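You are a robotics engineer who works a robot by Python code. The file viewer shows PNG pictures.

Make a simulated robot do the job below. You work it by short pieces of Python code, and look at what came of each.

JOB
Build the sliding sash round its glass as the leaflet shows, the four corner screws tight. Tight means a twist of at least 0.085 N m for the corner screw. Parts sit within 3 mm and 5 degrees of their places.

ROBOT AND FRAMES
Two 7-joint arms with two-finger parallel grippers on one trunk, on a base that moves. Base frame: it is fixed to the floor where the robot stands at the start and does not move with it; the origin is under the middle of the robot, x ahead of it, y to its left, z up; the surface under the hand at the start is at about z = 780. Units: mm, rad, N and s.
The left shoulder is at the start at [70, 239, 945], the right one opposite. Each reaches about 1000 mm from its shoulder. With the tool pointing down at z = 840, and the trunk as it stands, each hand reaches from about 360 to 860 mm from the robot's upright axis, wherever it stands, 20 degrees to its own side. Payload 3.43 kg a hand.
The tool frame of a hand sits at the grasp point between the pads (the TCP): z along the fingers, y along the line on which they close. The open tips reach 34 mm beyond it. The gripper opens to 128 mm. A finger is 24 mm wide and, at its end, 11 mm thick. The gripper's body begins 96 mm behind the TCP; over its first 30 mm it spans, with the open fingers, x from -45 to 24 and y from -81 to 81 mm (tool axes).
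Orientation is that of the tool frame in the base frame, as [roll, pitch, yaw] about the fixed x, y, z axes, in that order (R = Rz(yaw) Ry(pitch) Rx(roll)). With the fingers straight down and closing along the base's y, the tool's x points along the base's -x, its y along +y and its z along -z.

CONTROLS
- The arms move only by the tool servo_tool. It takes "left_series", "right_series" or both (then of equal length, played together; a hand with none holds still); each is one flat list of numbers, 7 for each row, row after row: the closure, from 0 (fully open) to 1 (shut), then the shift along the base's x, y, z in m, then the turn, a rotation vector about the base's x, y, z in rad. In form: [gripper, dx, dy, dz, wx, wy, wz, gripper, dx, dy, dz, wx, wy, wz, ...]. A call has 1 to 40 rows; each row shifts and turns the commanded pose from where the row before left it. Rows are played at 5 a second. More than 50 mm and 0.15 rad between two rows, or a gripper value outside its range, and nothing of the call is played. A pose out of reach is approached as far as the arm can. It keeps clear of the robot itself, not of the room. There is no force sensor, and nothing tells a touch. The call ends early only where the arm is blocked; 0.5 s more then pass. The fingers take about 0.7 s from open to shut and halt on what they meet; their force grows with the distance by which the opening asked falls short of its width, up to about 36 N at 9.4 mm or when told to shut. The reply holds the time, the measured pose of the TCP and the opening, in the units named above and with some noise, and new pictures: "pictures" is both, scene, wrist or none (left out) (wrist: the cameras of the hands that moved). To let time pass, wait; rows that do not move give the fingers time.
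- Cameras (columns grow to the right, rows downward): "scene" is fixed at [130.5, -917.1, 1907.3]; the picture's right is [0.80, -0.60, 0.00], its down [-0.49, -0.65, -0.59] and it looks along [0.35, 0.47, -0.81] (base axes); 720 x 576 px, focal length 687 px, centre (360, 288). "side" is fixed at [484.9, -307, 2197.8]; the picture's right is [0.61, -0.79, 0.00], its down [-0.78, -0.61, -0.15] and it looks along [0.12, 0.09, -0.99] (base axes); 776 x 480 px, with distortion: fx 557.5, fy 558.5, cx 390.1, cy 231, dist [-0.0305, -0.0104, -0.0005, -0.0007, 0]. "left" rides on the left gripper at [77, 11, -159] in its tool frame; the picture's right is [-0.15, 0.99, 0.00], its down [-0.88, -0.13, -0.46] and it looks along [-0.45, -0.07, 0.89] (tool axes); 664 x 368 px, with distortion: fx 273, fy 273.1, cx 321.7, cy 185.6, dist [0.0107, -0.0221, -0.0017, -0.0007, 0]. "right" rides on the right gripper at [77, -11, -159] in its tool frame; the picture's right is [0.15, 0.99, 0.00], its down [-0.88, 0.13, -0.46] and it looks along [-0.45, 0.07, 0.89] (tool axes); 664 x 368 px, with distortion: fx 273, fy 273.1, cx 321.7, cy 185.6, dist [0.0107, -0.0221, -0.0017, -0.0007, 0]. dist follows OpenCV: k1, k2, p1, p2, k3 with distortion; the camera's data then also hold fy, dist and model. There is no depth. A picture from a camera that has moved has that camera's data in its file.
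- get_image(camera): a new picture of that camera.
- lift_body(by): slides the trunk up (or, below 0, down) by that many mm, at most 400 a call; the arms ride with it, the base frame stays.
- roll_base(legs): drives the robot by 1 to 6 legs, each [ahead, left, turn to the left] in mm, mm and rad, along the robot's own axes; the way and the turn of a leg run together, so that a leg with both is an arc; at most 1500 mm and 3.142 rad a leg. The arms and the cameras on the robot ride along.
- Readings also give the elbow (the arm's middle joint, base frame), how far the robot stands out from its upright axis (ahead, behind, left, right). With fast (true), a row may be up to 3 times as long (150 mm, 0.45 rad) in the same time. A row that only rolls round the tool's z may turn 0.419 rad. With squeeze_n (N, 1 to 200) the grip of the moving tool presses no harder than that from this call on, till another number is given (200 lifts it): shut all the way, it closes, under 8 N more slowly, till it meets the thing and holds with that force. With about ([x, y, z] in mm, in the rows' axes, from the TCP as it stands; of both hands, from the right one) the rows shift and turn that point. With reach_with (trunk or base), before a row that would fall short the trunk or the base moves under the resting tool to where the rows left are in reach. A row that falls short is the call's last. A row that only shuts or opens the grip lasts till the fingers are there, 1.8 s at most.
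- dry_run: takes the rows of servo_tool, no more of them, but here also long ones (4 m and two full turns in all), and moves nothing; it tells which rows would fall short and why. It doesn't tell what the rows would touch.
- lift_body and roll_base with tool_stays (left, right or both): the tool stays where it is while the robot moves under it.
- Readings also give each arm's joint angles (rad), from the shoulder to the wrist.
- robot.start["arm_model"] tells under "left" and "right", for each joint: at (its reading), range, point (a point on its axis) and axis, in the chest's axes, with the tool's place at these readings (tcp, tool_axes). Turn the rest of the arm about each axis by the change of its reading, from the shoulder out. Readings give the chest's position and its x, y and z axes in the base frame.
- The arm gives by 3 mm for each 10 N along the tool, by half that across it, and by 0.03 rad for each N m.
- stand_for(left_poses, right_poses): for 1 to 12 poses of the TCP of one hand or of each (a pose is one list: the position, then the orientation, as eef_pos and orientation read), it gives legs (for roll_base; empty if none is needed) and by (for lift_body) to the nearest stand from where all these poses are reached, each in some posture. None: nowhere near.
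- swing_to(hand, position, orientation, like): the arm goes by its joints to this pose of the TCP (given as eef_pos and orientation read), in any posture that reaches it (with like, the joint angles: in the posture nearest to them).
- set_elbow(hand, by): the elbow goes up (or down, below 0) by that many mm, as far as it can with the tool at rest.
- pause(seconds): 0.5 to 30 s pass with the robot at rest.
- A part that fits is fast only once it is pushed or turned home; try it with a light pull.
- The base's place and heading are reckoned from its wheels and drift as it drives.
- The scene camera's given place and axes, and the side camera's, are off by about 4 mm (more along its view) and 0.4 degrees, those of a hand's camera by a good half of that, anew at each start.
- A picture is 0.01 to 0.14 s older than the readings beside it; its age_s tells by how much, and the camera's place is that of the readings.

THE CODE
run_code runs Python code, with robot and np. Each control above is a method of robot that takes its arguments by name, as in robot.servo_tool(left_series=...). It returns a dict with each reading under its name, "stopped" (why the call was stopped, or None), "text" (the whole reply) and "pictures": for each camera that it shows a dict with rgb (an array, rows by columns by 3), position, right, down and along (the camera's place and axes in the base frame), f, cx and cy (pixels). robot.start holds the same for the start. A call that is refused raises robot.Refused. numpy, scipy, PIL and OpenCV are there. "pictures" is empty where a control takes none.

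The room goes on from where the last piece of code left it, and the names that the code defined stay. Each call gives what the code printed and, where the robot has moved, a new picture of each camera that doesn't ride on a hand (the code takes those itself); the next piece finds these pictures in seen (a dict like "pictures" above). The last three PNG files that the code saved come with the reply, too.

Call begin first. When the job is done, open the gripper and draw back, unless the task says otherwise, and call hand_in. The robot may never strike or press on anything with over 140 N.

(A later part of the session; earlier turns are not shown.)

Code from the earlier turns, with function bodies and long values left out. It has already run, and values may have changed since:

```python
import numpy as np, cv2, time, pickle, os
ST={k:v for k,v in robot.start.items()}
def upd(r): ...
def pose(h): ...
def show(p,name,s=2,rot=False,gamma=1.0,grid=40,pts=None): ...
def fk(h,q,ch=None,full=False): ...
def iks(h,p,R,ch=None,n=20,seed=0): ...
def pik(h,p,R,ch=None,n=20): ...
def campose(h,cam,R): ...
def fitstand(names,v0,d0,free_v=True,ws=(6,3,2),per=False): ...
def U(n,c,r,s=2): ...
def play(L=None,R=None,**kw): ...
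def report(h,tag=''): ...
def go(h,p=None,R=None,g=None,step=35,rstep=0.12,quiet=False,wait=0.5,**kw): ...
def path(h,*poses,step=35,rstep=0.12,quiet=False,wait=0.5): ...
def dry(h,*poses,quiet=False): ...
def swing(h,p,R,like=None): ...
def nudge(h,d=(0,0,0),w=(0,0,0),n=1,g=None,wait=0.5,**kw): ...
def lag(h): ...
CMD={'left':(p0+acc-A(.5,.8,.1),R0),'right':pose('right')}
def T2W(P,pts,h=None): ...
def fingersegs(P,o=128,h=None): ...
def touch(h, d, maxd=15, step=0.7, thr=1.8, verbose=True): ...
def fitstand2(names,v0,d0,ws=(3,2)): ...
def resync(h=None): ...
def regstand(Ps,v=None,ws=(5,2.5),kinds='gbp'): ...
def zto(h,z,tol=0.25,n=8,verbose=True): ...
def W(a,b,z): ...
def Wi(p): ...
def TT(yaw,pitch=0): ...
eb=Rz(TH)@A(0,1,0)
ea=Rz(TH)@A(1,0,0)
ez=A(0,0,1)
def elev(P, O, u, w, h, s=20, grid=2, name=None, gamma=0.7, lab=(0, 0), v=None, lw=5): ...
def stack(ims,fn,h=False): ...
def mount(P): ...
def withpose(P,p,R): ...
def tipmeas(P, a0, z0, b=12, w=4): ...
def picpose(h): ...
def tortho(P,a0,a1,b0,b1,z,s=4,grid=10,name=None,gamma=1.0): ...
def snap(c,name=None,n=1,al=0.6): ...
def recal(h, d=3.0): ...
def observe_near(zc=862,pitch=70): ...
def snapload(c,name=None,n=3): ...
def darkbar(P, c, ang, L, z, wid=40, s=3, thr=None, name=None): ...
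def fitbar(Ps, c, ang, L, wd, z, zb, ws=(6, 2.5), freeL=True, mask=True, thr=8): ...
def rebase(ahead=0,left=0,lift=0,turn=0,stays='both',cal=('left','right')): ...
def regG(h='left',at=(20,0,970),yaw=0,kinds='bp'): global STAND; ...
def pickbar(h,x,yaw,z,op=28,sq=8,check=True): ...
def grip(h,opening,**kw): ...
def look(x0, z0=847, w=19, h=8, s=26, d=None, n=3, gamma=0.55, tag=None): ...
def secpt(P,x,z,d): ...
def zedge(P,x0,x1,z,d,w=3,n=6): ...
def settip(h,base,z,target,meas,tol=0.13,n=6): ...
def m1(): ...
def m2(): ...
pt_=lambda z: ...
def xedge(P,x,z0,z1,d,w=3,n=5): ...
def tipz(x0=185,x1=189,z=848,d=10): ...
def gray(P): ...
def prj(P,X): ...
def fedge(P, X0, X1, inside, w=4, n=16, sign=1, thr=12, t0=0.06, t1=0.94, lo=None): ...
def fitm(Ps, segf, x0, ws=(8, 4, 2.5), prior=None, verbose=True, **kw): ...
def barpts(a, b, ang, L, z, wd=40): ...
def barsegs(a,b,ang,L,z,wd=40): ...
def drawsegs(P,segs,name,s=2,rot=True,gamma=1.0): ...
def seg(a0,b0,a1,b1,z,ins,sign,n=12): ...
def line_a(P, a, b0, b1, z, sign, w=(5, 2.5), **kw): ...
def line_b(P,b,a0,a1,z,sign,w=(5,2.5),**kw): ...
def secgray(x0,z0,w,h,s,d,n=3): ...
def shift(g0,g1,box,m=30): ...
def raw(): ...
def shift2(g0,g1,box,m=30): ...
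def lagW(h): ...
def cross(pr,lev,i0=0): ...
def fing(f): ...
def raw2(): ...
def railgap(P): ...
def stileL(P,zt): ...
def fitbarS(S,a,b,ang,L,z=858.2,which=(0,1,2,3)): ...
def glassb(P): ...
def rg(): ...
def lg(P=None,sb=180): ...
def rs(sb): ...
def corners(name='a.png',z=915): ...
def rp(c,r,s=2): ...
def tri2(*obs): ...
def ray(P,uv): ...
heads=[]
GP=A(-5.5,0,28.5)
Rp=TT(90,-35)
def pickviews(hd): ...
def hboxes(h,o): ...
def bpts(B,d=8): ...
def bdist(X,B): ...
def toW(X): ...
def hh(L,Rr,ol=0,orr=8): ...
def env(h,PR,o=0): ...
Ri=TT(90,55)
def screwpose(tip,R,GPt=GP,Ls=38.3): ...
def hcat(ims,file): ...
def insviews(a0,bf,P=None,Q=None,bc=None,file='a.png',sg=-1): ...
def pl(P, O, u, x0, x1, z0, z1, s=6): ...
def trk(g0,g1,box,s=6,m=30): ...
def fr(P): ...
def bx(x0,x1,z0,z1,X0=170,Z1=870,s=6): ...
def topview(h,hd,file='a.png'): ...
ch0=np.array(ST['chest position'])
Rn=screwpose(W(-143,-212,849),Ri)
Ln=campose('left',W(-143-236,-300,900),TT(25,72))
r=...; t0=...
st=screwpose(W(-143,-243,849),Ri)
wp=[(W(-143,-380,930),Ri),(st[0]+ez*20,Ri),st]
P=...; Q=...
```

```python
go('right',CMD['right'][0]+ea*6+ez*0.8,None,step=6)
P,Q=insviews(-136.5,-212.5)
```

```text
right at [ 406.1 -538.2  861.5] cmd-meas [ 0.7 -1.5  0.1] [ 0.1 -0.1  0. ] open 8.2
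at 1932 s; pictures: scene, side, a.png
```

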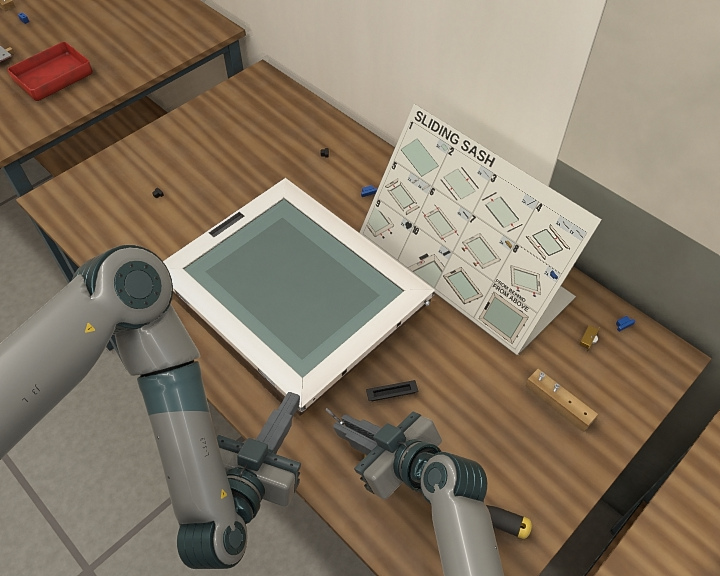

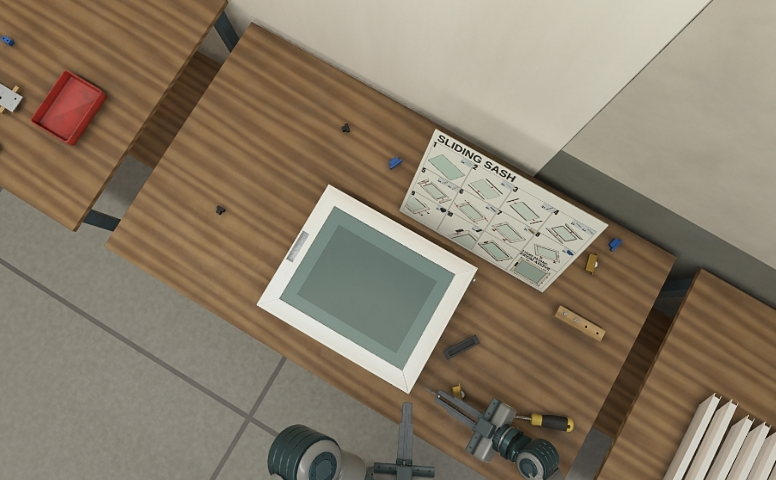

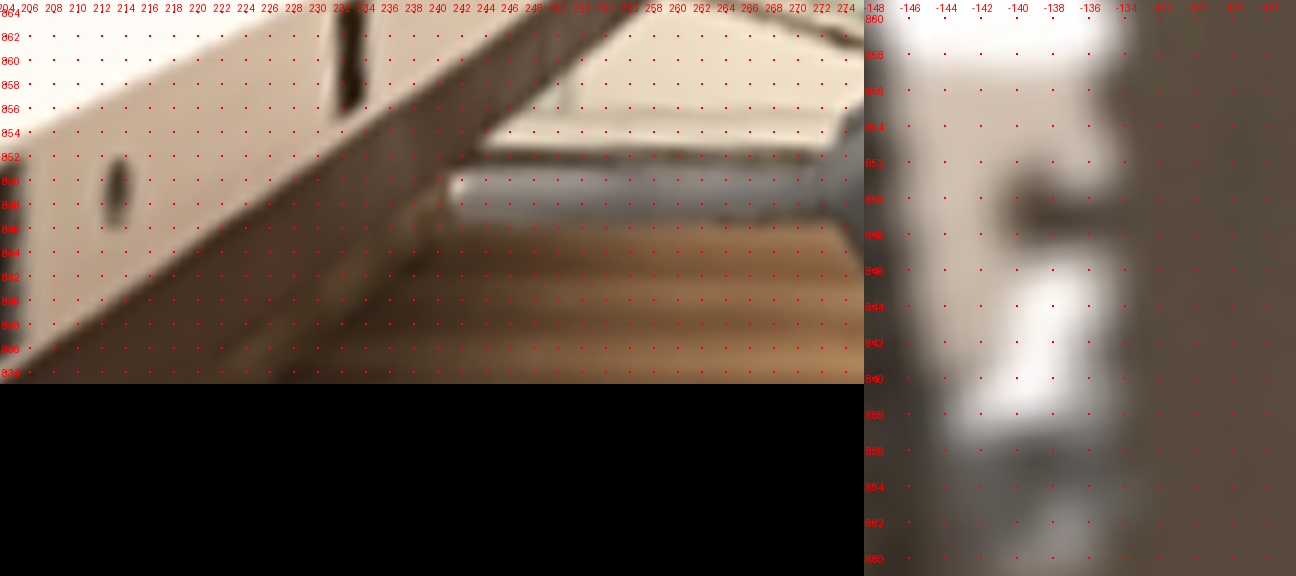

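```python
go('right',CMD['right'][0]+eb*21-ea*2.1,None,step=8)
nudge('right',eb*3)
P,Q=insviews(-138,-212.5,bc=-228)
```

```text
right at [ 401.6 -518.6  861. ] cmd-meas [ 0.3 -0.6  0.6] [ 0.1 -0.1  0. ] open 8.2
at 1935 s; pictures: scene, side, a.png
```

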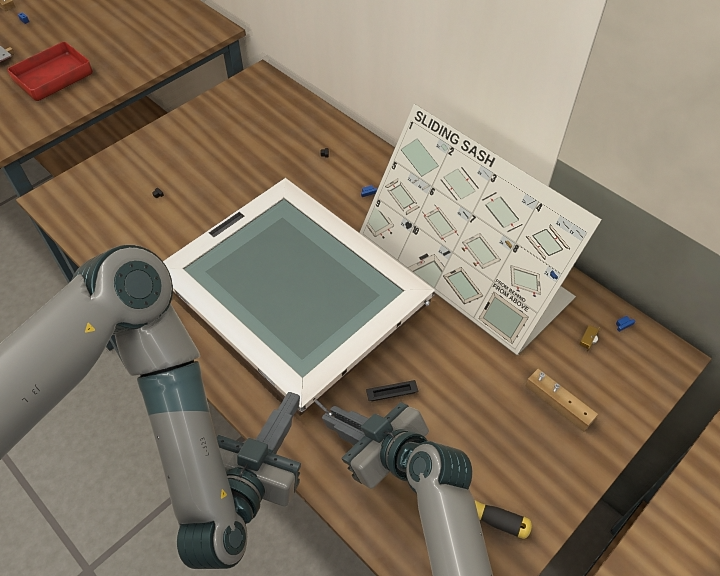

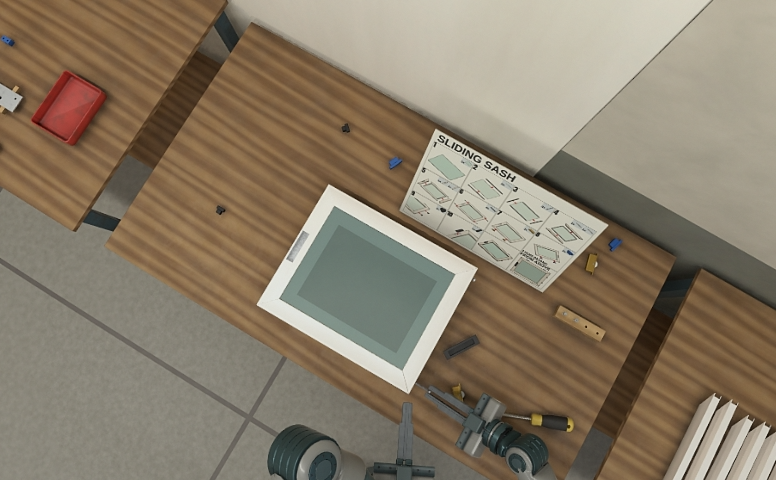

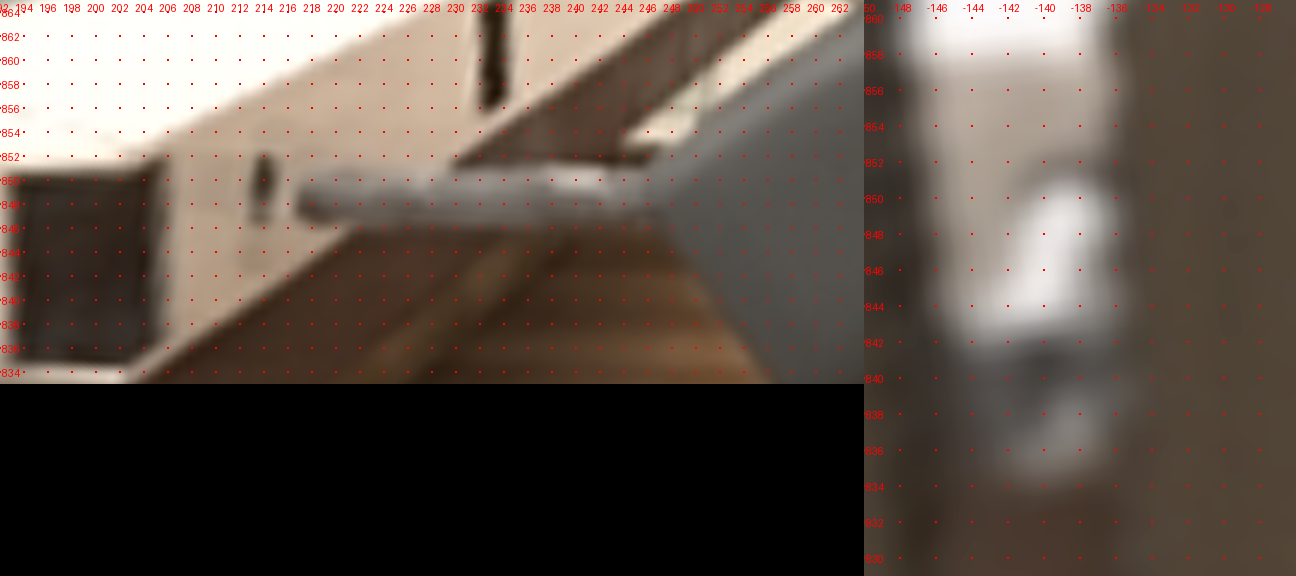

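```python
O=W(-138,0,0)
def fr(P): return pl(P,O,-eb,170,260,825,870)
g0=fr(P); BXN=bx(186,208,830,856)
nudge('right',eb*1.2+ez*0.5+ea*0.2)
def feed(n,st,h='right',d=eb,cam='left',thr=0.25):
    for i in range(n):
        nudge(h,d*st); P=snap(cam,cam[0],n=2); t=trk(g0,fr(P),BXN)
        print(Wi(CMD[h][0]).round(1),lagW(h),'frame',t,ST[h+'_opening'])
        if np.hypot(t[0],t[1])>thr: return False
    return True
feed(4,1.3)
P,Q=insviews(-138,-212.5,bc=-228)
```

```text
[-138.9 -281.3  862.1] [ 0.5 -0.6 -0.8] frame [0.02 0.01 1.  ] 8.2
[-138.9 -280.   862.1] [ 0.3 -0.7  0.3] frame [0.02 0.01 1.  ] 8.2
[-138.9 -278.7  862.1] [-0.3  0.2  0. ] frame [ 0.01 -0.    1.  ] 8.2
[-138.9 -277.4  862.1] [ 0.1 -1.5 -0.6] frame [ 0.05 -0.01  1.  ] 8.2
at 1940 s; pictures: scene, side, a.png
```

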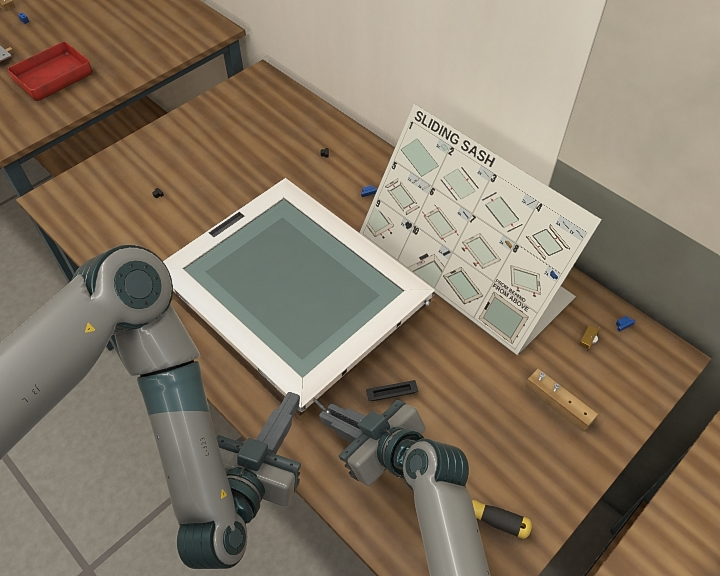

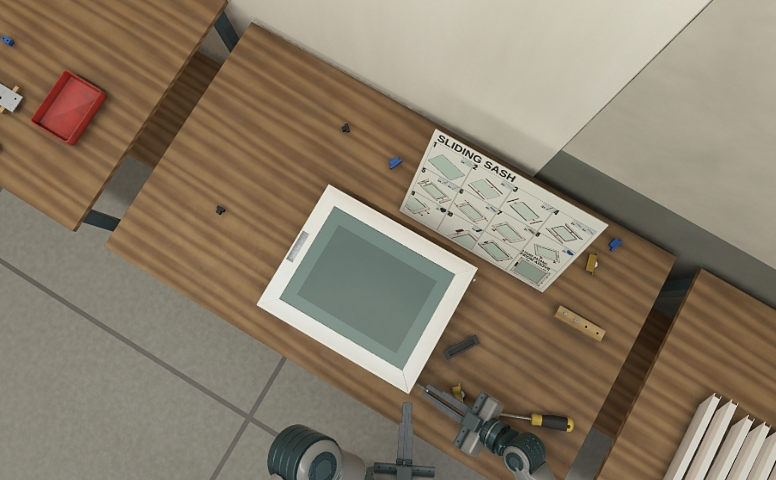

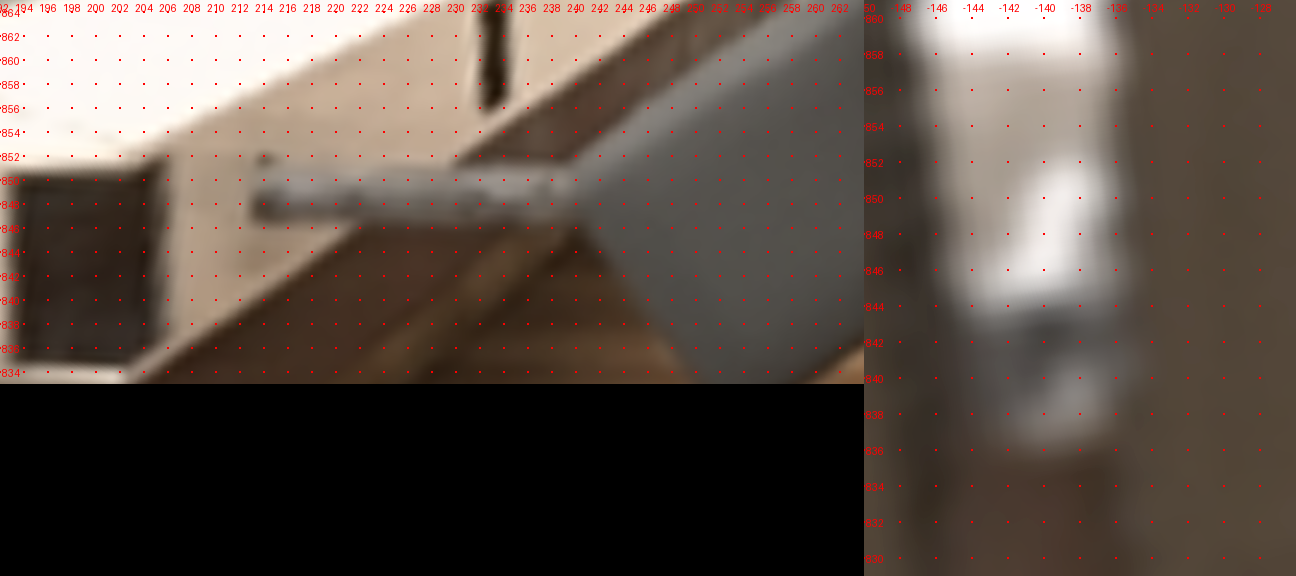

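```python
ok=feed(6,2.0) and feed(9,1.4)
P,Q=insviews(-138,-212.5,bc=-228)
```

```text
[-138.9 -275.4  862.1] [ 1.5 -0.6 -0.6] frame [ 0.07 -0.01  1.  ] 8.2
[-138.9 -273.4  862.1] [ 0.1 -1.9 -0.3] frame [0.07 0.01 1.  ] 8.2
[-138.9 -271.4  862.1] [ 0.9 -1.   0.2] frame [ 0.07 -0.    1.  ] 8.2
[-138.9 -269.4  862.1] [ 0.2 -1.7  0.5] frame [0.07 0.   1.  ] 8.2
[-138.9 -267.4  862.1] [1.2 0.  0.6] frame [0.09 0.02 1.  ] 8.2
[-138.9 -265.4  862.1] [0.8 0.7 0.5] frame [0.08 0.01 1.  ] 8.2
[-138.9 -264.   862.1] [ 0.9 -0.4  1. ] frame [0.07 0.03 1.  ] 8.2
[-138.9 -262.6  862.1] [-0.3 -0.8 -0.2] frame [0.07 0.02 1.  ] 8.2
[-138.9 -261.2  862.1] [-0.  -0.6 -0.5] frame [0.07 0.04 1.  ] 8.2
[-138.9 -259.8  862.1] [ 1.9 -0.3 -0.2] frame [0.08 0.01 1.  ] 8.2
[-138.9 -258.4  862.1] [ 1.  -1.5 -0.2] frame [0.07 0.02 1.  ] 8.2
[-138.9 -257.   862.1] [ 2.2  0.5 -0.4] frame [0.08 0.02 1.  ] 8.2
[-138.9 -255.6  862.1] [ 0.9 -1.4  0.7] frame [0.08 0.03 0.99] 8.2
[-138.9 -254.2  862.1] [ 1.3 -1.7  0.1] frame [0.09 0.03 0.99] 8.2
[-138.9 -252.8  862.1] [ 1.2 -1.8  0.1] frame [ 0.05 -0.09  0.99] 8.2
at 1956 s; pictures: scene, side, a.png
```

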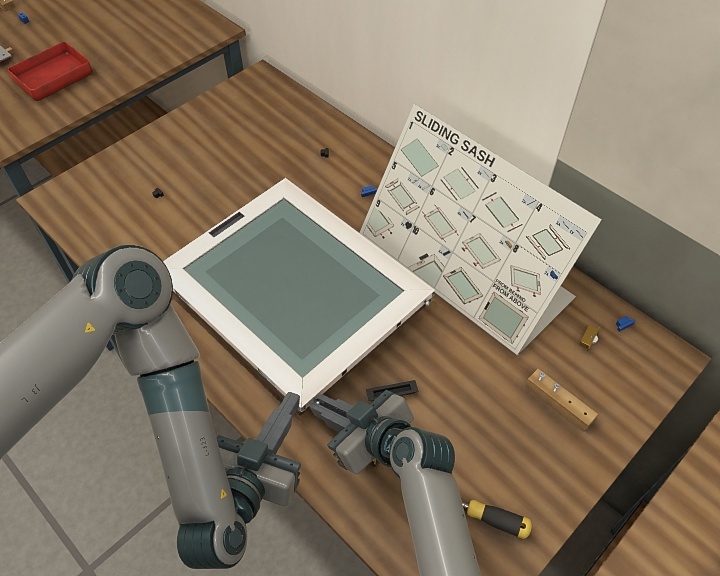

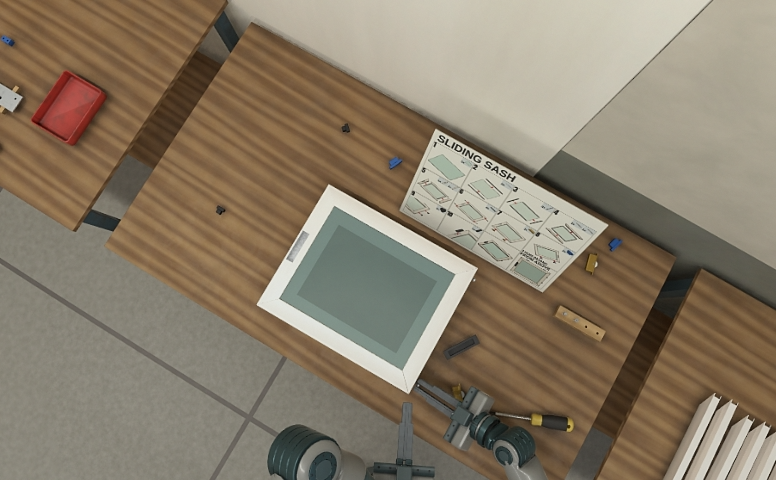

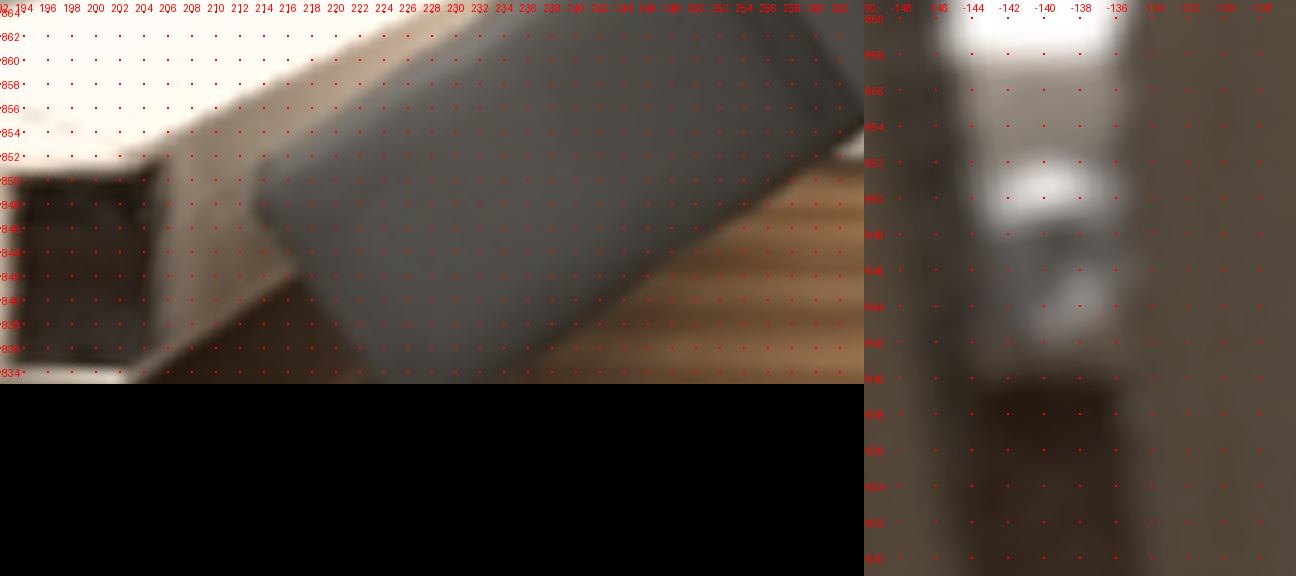

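```python
grip('right',18)
go('right',CMD['right'][0]-eb*20,None,step=8)
insviews(-138,-212.5,bc=-228,file='b.png')
grip('right',0)
go('right',CMD['right'][0]+eb*7-ez*0.7,None,step=6)
feed(7,1.0,thr=0.3)
insviews(-138,-212.5,bc=-228);
```

```text
right opening 18.0
 right at [ 399.  -504.4  861.9] cmd-meas [ 1.2 -0.9  0.2] [ 0.1 -0.1  0. ] open 18.0
right opening 0.0
 right at [ 398.5 -496.7  862. ] cmd-meas [ 0.8 -1.6 -0.6] [ 0.1 -0.2  0. ] open 0.0
[-138.9 -264.8  861.4] [ 0.7 -1.1 -0.2] frame [ 0.05 -0.11  1.  ] 0.0
[-138.9 -263.8  861.4] [-0.4 -0.6  0.2] frame [ 0.04 -0.09  1.  ] 0.0
[-138.9 -262.8  861.4] [ 1.1 -0.9  0.1] frame [ 0.07 -0.08  1.  ] 0.0
[-138.9 -261.8  861.4] [ 1.3 -0.4  0.4] frame [ 0.05 -0.1   1.  ] 0.0
[-138.9 -260.8  861.4] [-0.1 -1.5  0.4] frame [-0.03 -0.12  1.  ] 0.0
[-138.9 -259.8  861.4] [ 0.1 -0.9  0.8] frame [-0.01 -0.13  1.  ] 0.0
[-138.9 -258.8  861.4] [-1.1 -0.9 -1.5] frame [-0.3  -0.12  0.99] 0.0
at 1969 s; pictures: scene, side, b.png, a.png
```

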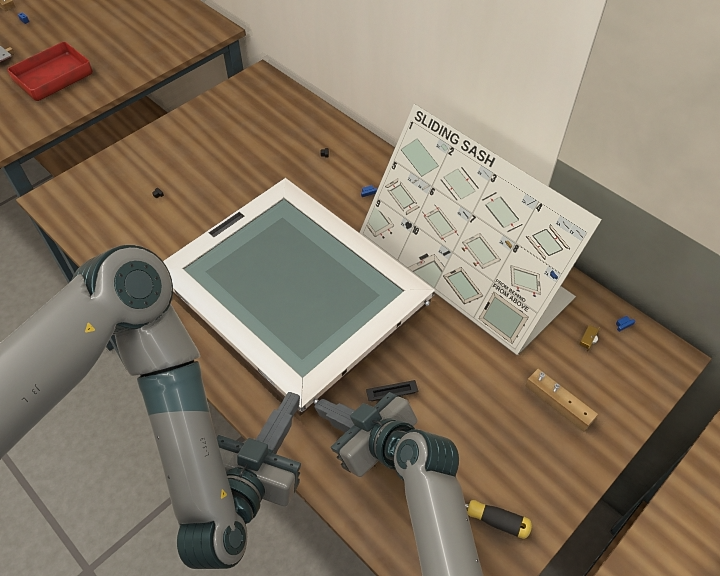

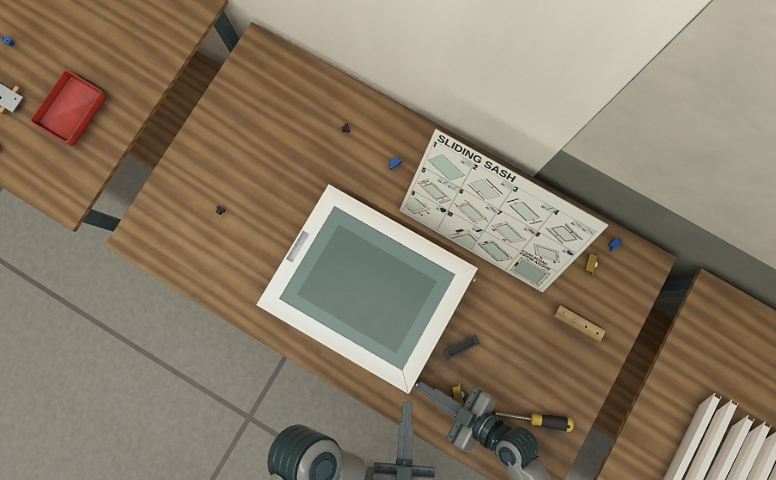

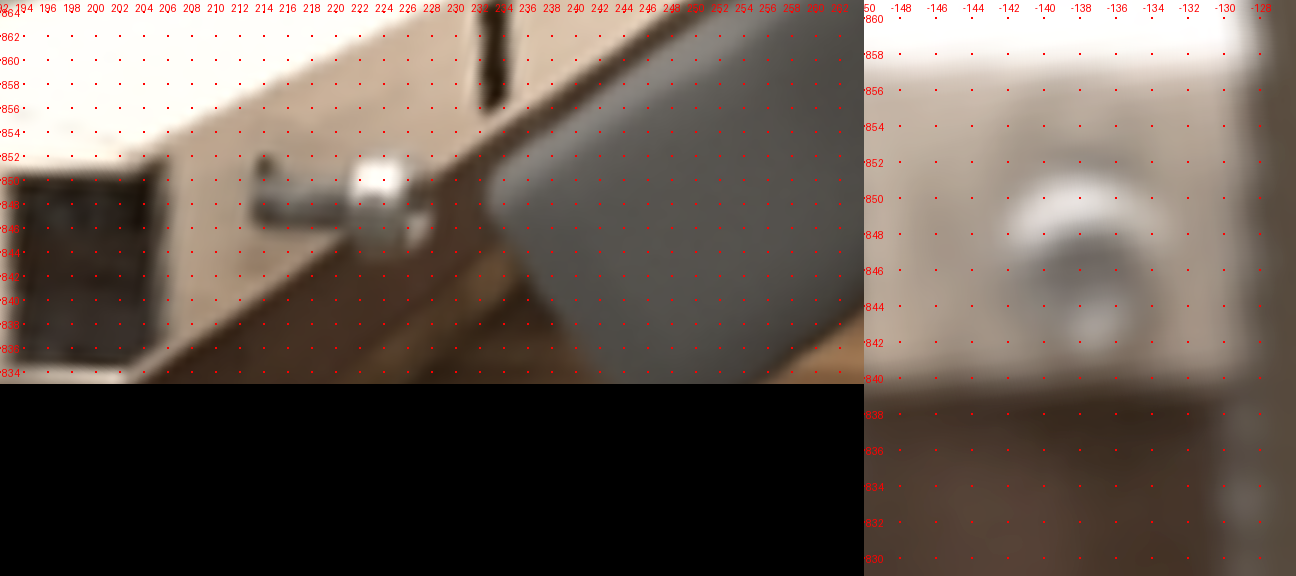

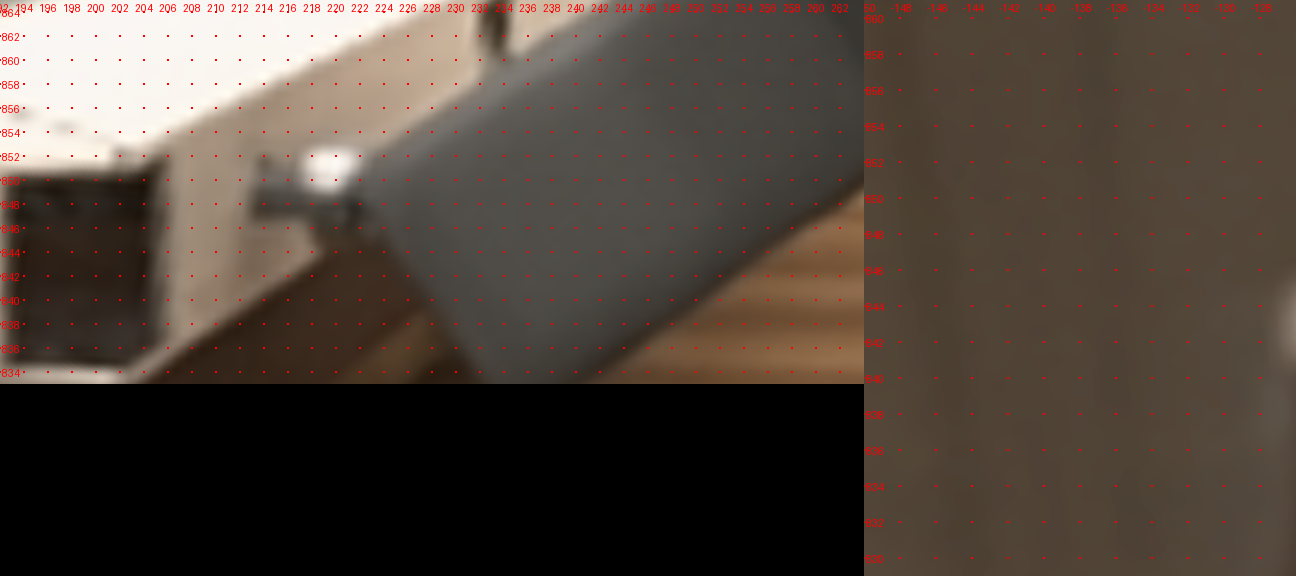

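```python
go('right',CMD['right'][0]-eb*22,None,step=6); grip('right',30)
P,Q=insviews(-138,-212.5,bc=-228); print(trk(g0,fr(P),BXN))
show(P,'b.png',rot=True)
import inspect
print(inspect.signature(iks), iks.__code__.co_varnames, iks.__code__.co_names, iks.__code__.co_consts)
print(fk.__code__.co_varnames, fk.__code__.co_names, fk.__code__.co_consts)
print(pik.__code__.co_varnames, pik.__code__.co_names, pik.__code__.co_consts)
```

```text
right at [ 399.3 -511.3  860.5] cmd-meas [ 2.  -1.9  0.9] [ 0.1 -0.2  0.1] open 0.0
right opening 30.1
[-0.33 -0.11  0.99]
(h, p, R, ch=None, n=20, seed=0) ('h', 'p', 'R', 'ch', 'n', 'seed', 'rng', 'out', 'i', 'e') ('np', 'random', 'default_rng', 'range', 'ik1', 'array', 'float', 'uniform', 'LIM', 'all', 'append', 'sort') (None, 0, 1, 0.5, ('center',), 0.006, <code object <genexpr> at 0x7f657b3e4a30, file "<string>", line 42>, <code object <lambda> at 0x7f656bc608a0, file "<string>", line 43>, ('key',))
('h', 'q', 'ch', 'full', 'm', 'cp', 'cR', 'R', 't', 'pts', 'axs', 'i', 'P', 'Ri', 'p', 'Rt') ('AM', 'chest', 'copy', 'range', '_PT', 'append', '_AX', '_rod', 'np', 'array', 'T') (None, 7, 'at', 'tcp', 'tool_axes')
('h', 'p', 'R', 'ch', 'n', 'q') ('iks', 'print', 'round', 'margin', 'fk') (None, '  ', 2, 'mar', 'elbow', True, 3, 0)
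at 1973 s; pictures: scene, side, a.png, b.png
```

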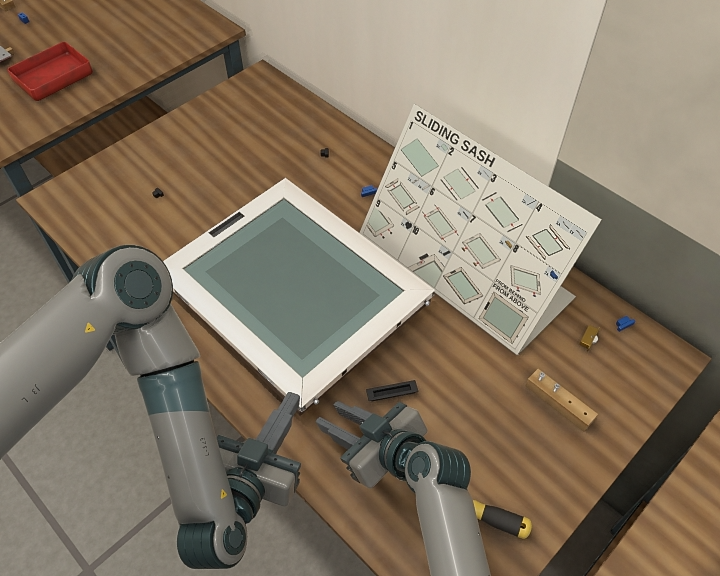

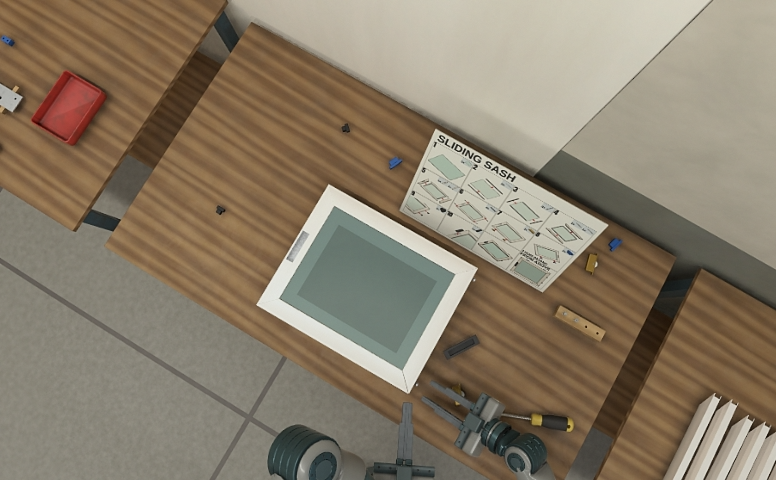

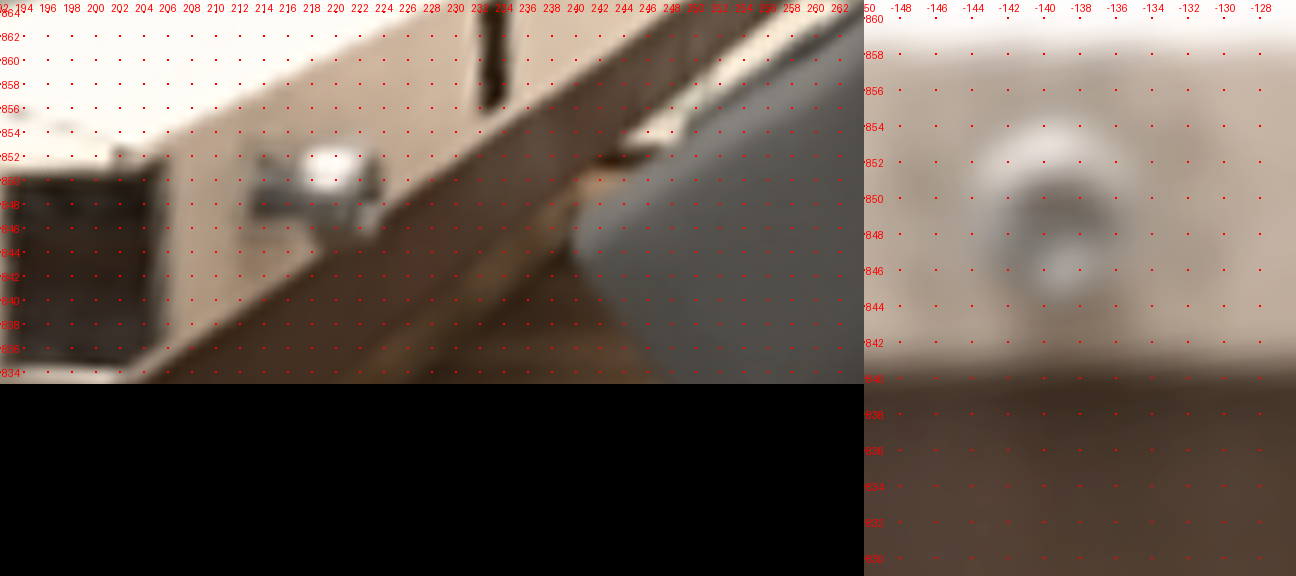

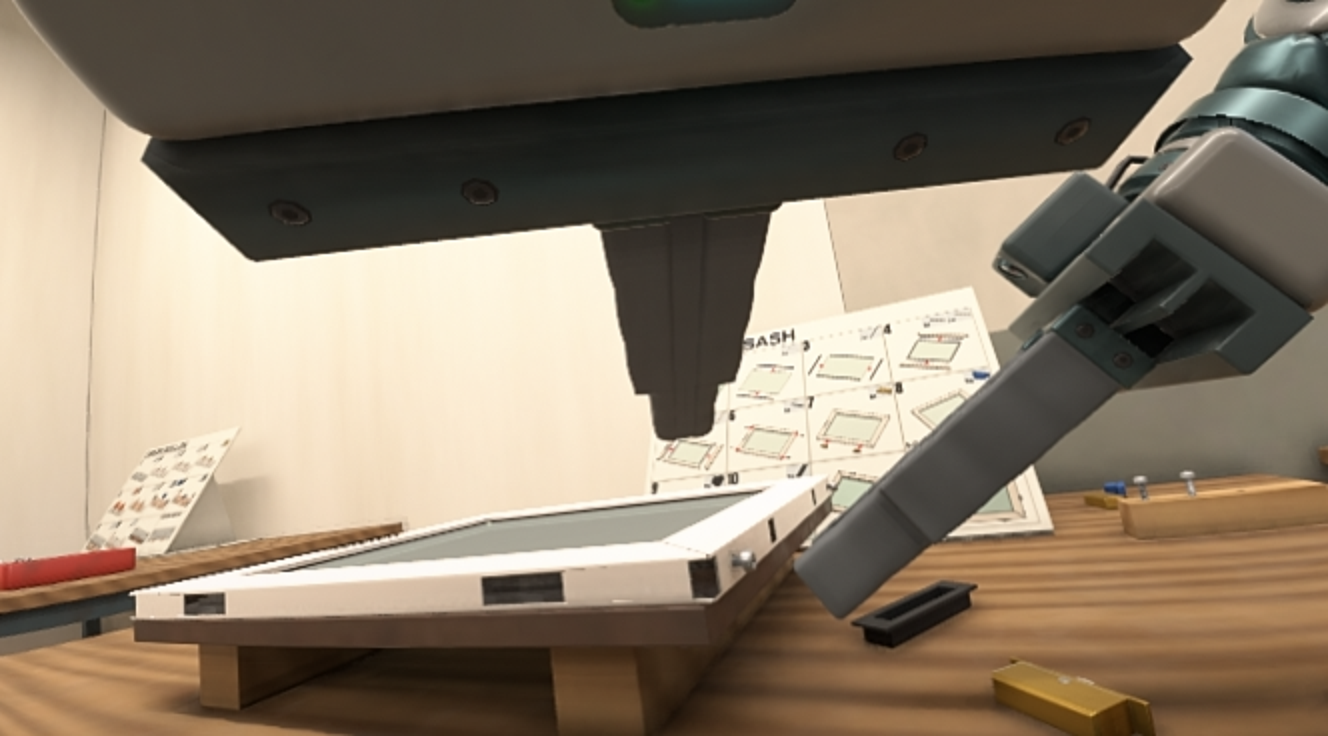

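```python
wp=[(W(-139,-340,920),Ri),(W(-200,-500,1000),TT(70,40)),(W(-300,-720,1050),TT(20,20))]
if dry('right',*wp): path('right',*wp)
RpL=TT(-180,-35)
wp=[(W(-215,-240,980),TT(25,60)),(W(-230,-280,1000),TT(0,25)),(W(-230,-330,1000),TT(-60,0)),(W(-230,-380,1000),TT(-120,-15)),(W(-200,-440,1000),RpL)]
for q in wp: print(hh(q,CMD['right']),env('left',q,8))
if dry('left',*wp): path('left',*wp)
print(ST['left_joint angles'],ST['right_joint angles'])
```

```text
6 rows: every row is in reach
 right at [ 299.9 -968.5 1049.8] cmd-meas [ 0.6 -1.5  0.2] [0.  0.1 0.1] open 30.1
260.5 {'table': 172, 'sash': 98, 'block': 424, 'leaf': 424}
272.0 {'table': 184, 'sash': 130, 'block': 426, 'leaf': 450}
226.3 {'table': 186, 'sash': 156, 'block': 417, 'leaf': 451}
168.9 {'table': 184, 'sash': 191, 'block': 407, 'leaf': 450}
114.5 {'table': 185, 'sash': 239, 'block': 371, 'leaf': 562}
12 rows: every row is in reach
 left at [ 361.6 -678.4  998.4] cmd-meas [ 0.5 -0.7  1.6] [-0.1 -0.2 -0. ] open 0.2
[1.927, 0.168, -2.138, 2.028, 1.04, -1.176, -1.091] [1.435, 1.115, -1.314, 2.356, 1.351, -1.482, 0.874]
at 1987 s; pictures: scene, side
```

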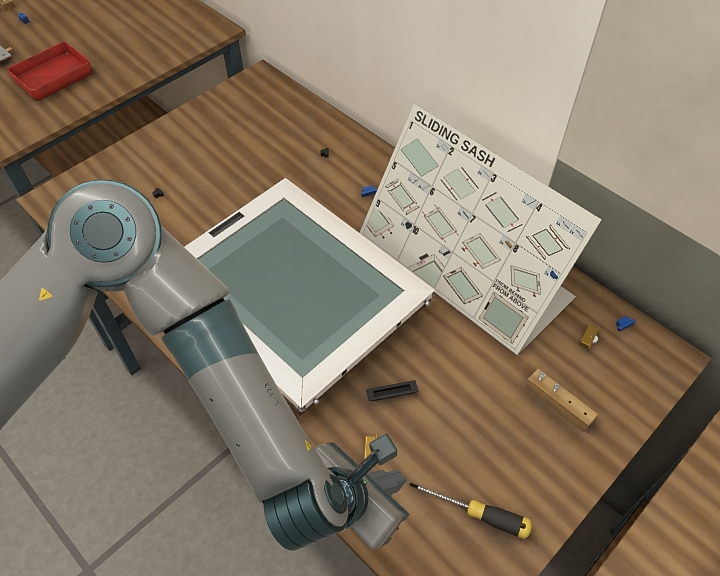

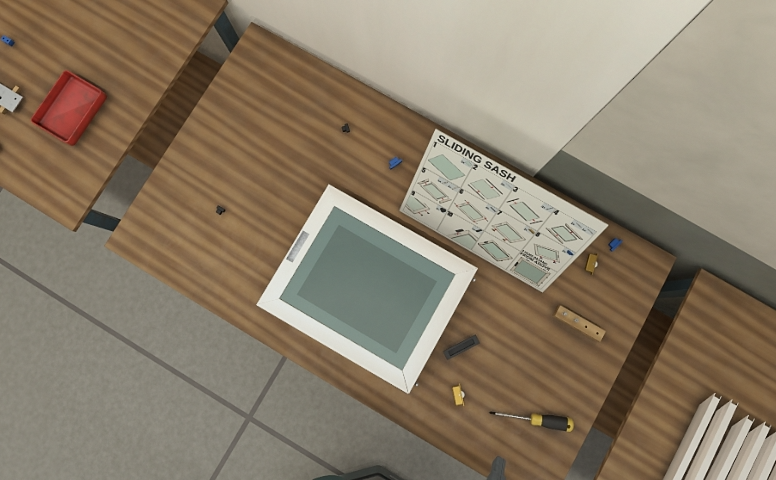

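```python
r=upd(robot.roll_base(legs=[[270,0,0]])); print(r['stopped'],ST['robot x, y, heading']); resync(); recal('left')
grip('left',20)
def pickp(hd,R): return np.array(hd)+ez*(823.7-hd[2])-R@GP+ez*0.5
pl1=pickp(heads[1],RpL); print(Wi(pl1),Wi(pickp(heads[3],Rp)),env('left',(pl1,RpL),20),hh((pl1,RpL),CMD['right'],20,30))
wp=[(pl1+ez*70,RpL),(pl1+ez*25,RpL)]
if dry('left',*wp): path('left',*wp); go('left',pl1+ez*14,RpL,step=6)
def topview(h,hd,file='a.png',rot=0,w_=22):
    w=Wi(hd); Q=snap(h,h[0],n=3)
    I2=tortho(Q,w[0]-w_,w[0]+w_,w[1]-20,w[1]+20,w[2],s=14,grid=4).rotate(rot,expand=True); I2.save(file); return Q
Q=topview('left',heads[1]); show(Q,'b.png')
```

```text
None [32.9, -718.0, 0.131]
left cmd offset [ 0.72 -1.6   1.05] [ 0.01 -0.04 -0.04] sd [0.62 0.5  0.34] [0.05 0.03 0.03]
left opening 20.1
[ 174.149 -488.886  850.701] [ 186.109 -540.63   850.701] {'table': 36, 'sash': 201, 'block': 0, 'leaf': 999} 122.9
3 rows: every row is in reach
 left at [ 740.9 -676.5  876.1] cmd-meas [-1.5 -0.9 -0.4] [ 0.   0.  -0.1] open 20.1
 left at [ 741.2 -677.6  864.8] cmd-meas [-1.8  0.2 -0.1] [ 0.   0.  -0.1] open 20.1
at 2003 s; pictures: scene, side, a.png, b.png
```

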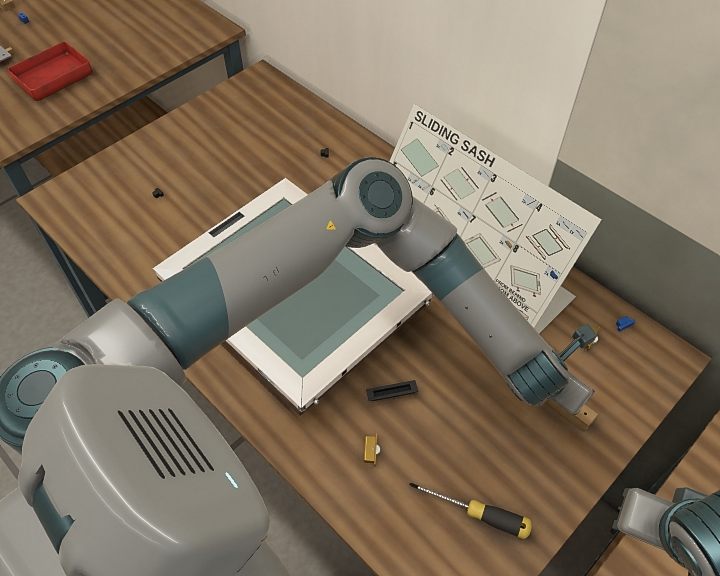

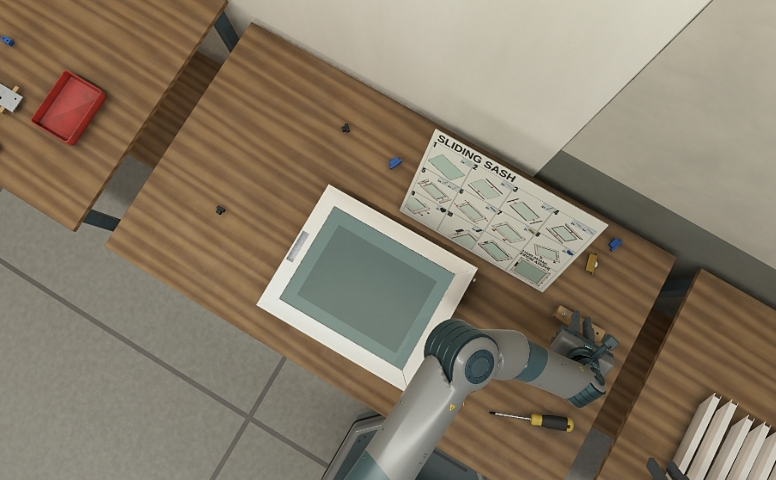

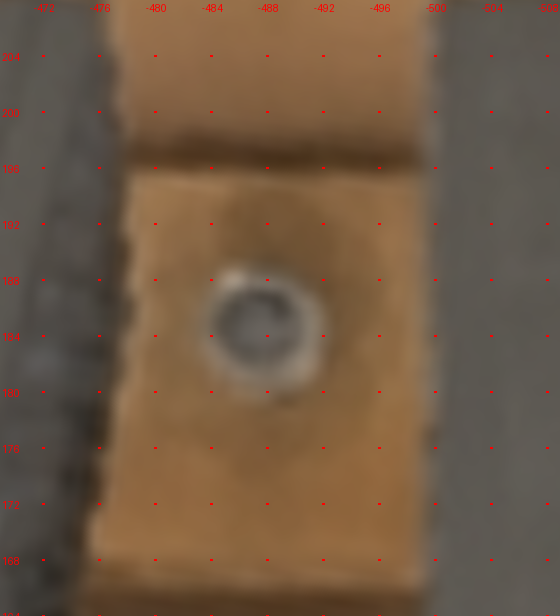

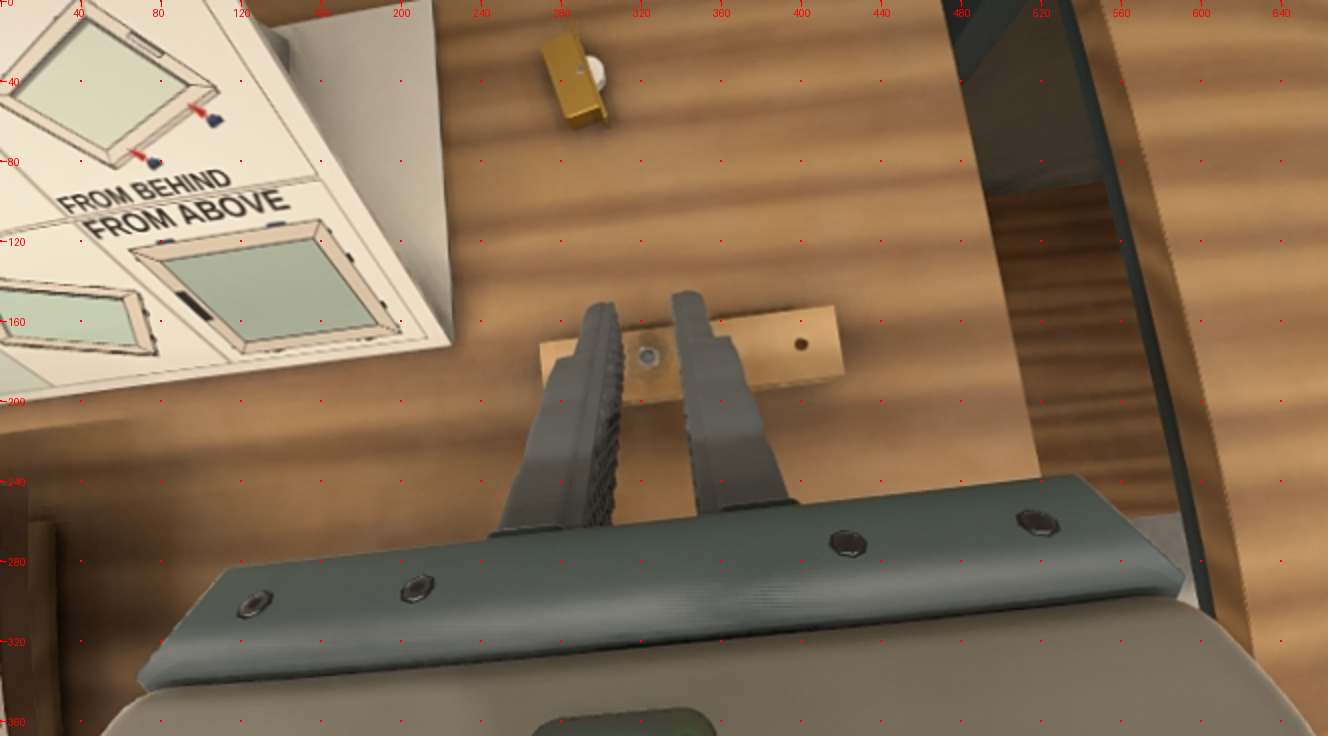

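```python
go('left',pl1+eb*0.9-ea*1.7+ez*3,RpL,step=6); nudge('left',-ez*3)
Q=topview('left',heads[1]); print(Wi(pose('left')[0]))
```

```text
left at [ 737.3 -676.5  853.1] cmd-meas [ 0.3 -0.3  0.6] [ 0.   0.  -0.1] open 20.1
[ 172.64  -488.234  851.2  ]
at 2005 s; pictures: scene, side, a.png
```

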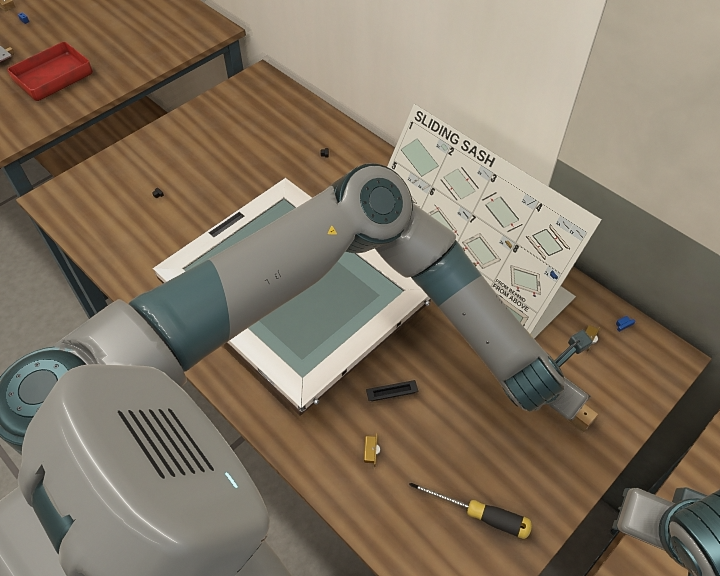

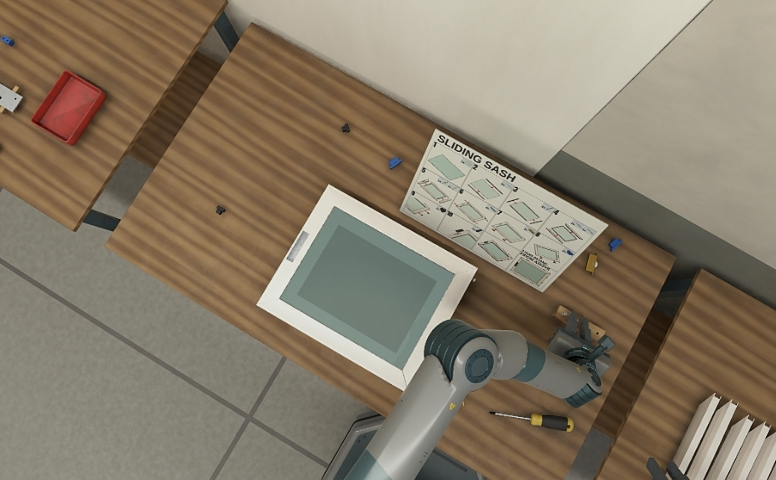

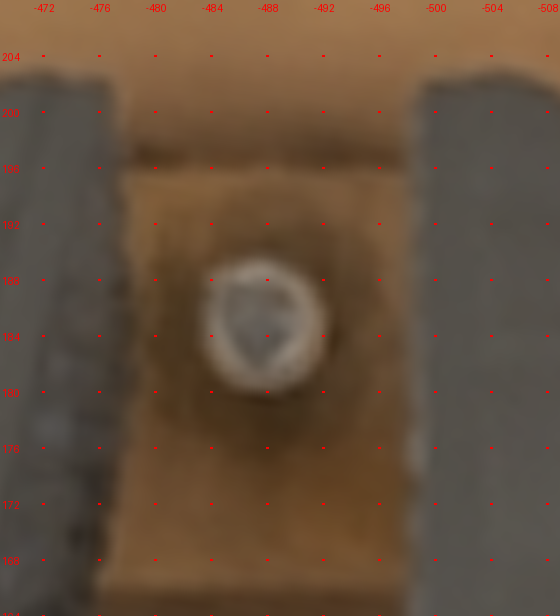

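```python
grip('left',12); grip('left',0,squeeze_n=25)
for i in range(2): nudge('left',ez*5); print(lagW('left'), ST['left_opening'])
go('left',CMD['left'][0]+ez*35,RpL,step=6)
Q=snap('left','l',n=2); show(Q,'b.png')
RiL=TT(-90,55)
wp=[(W(150,-480,960),RpL),(W(80,-400,1000),TT(-150,-10)),(W(30,-300,1000),TT(-115,25)),(W(0,-200,1000),RiL)]
for q in wp: print(hh(q,CMD['right'],8,30),env('left',q,8))
if ST['left_opening']>6 and dry('left',*wp): path('left',*wp)
print(ST['left_joint angles'],ST['left_opening'])
```

```text
left opening 12.0
left opening 8.3
[-1.1  1.5  0.3] 8.3
[0.7 0.8 1.4] 8.3
 left at [ 738.4 -677.4  894.2] cmd-meas [-0.8  0.6  1.5] [-0.1 -0.1 -0.1] open 8.3
104.1 {'table': 145, 'sash': 243, 'block': 99, 'leaf': 218}
159.6 {'table': 184, 'sash': 199, 'block': 160, 'leaf': 189}
344.2 {'table': 184, 'sash': 136, 'block': 226, 'leaf': 232}
438.9 {'table': 190, 'sash': 113, 'block': 302, 'leaf': 235}
8 rows: every row is in reach
 left at [ 526.8 -417.1 1001.3] cmd-meas [ 1.3  2.6 -1.3] [-0.1 -0.2  0.3] open 8.3
[1.461, 1.185, -1.717, 1.895, 2.395, -0.85, -1.309] 8.3
at 2019 s; pictures: scene, side, b.png
```

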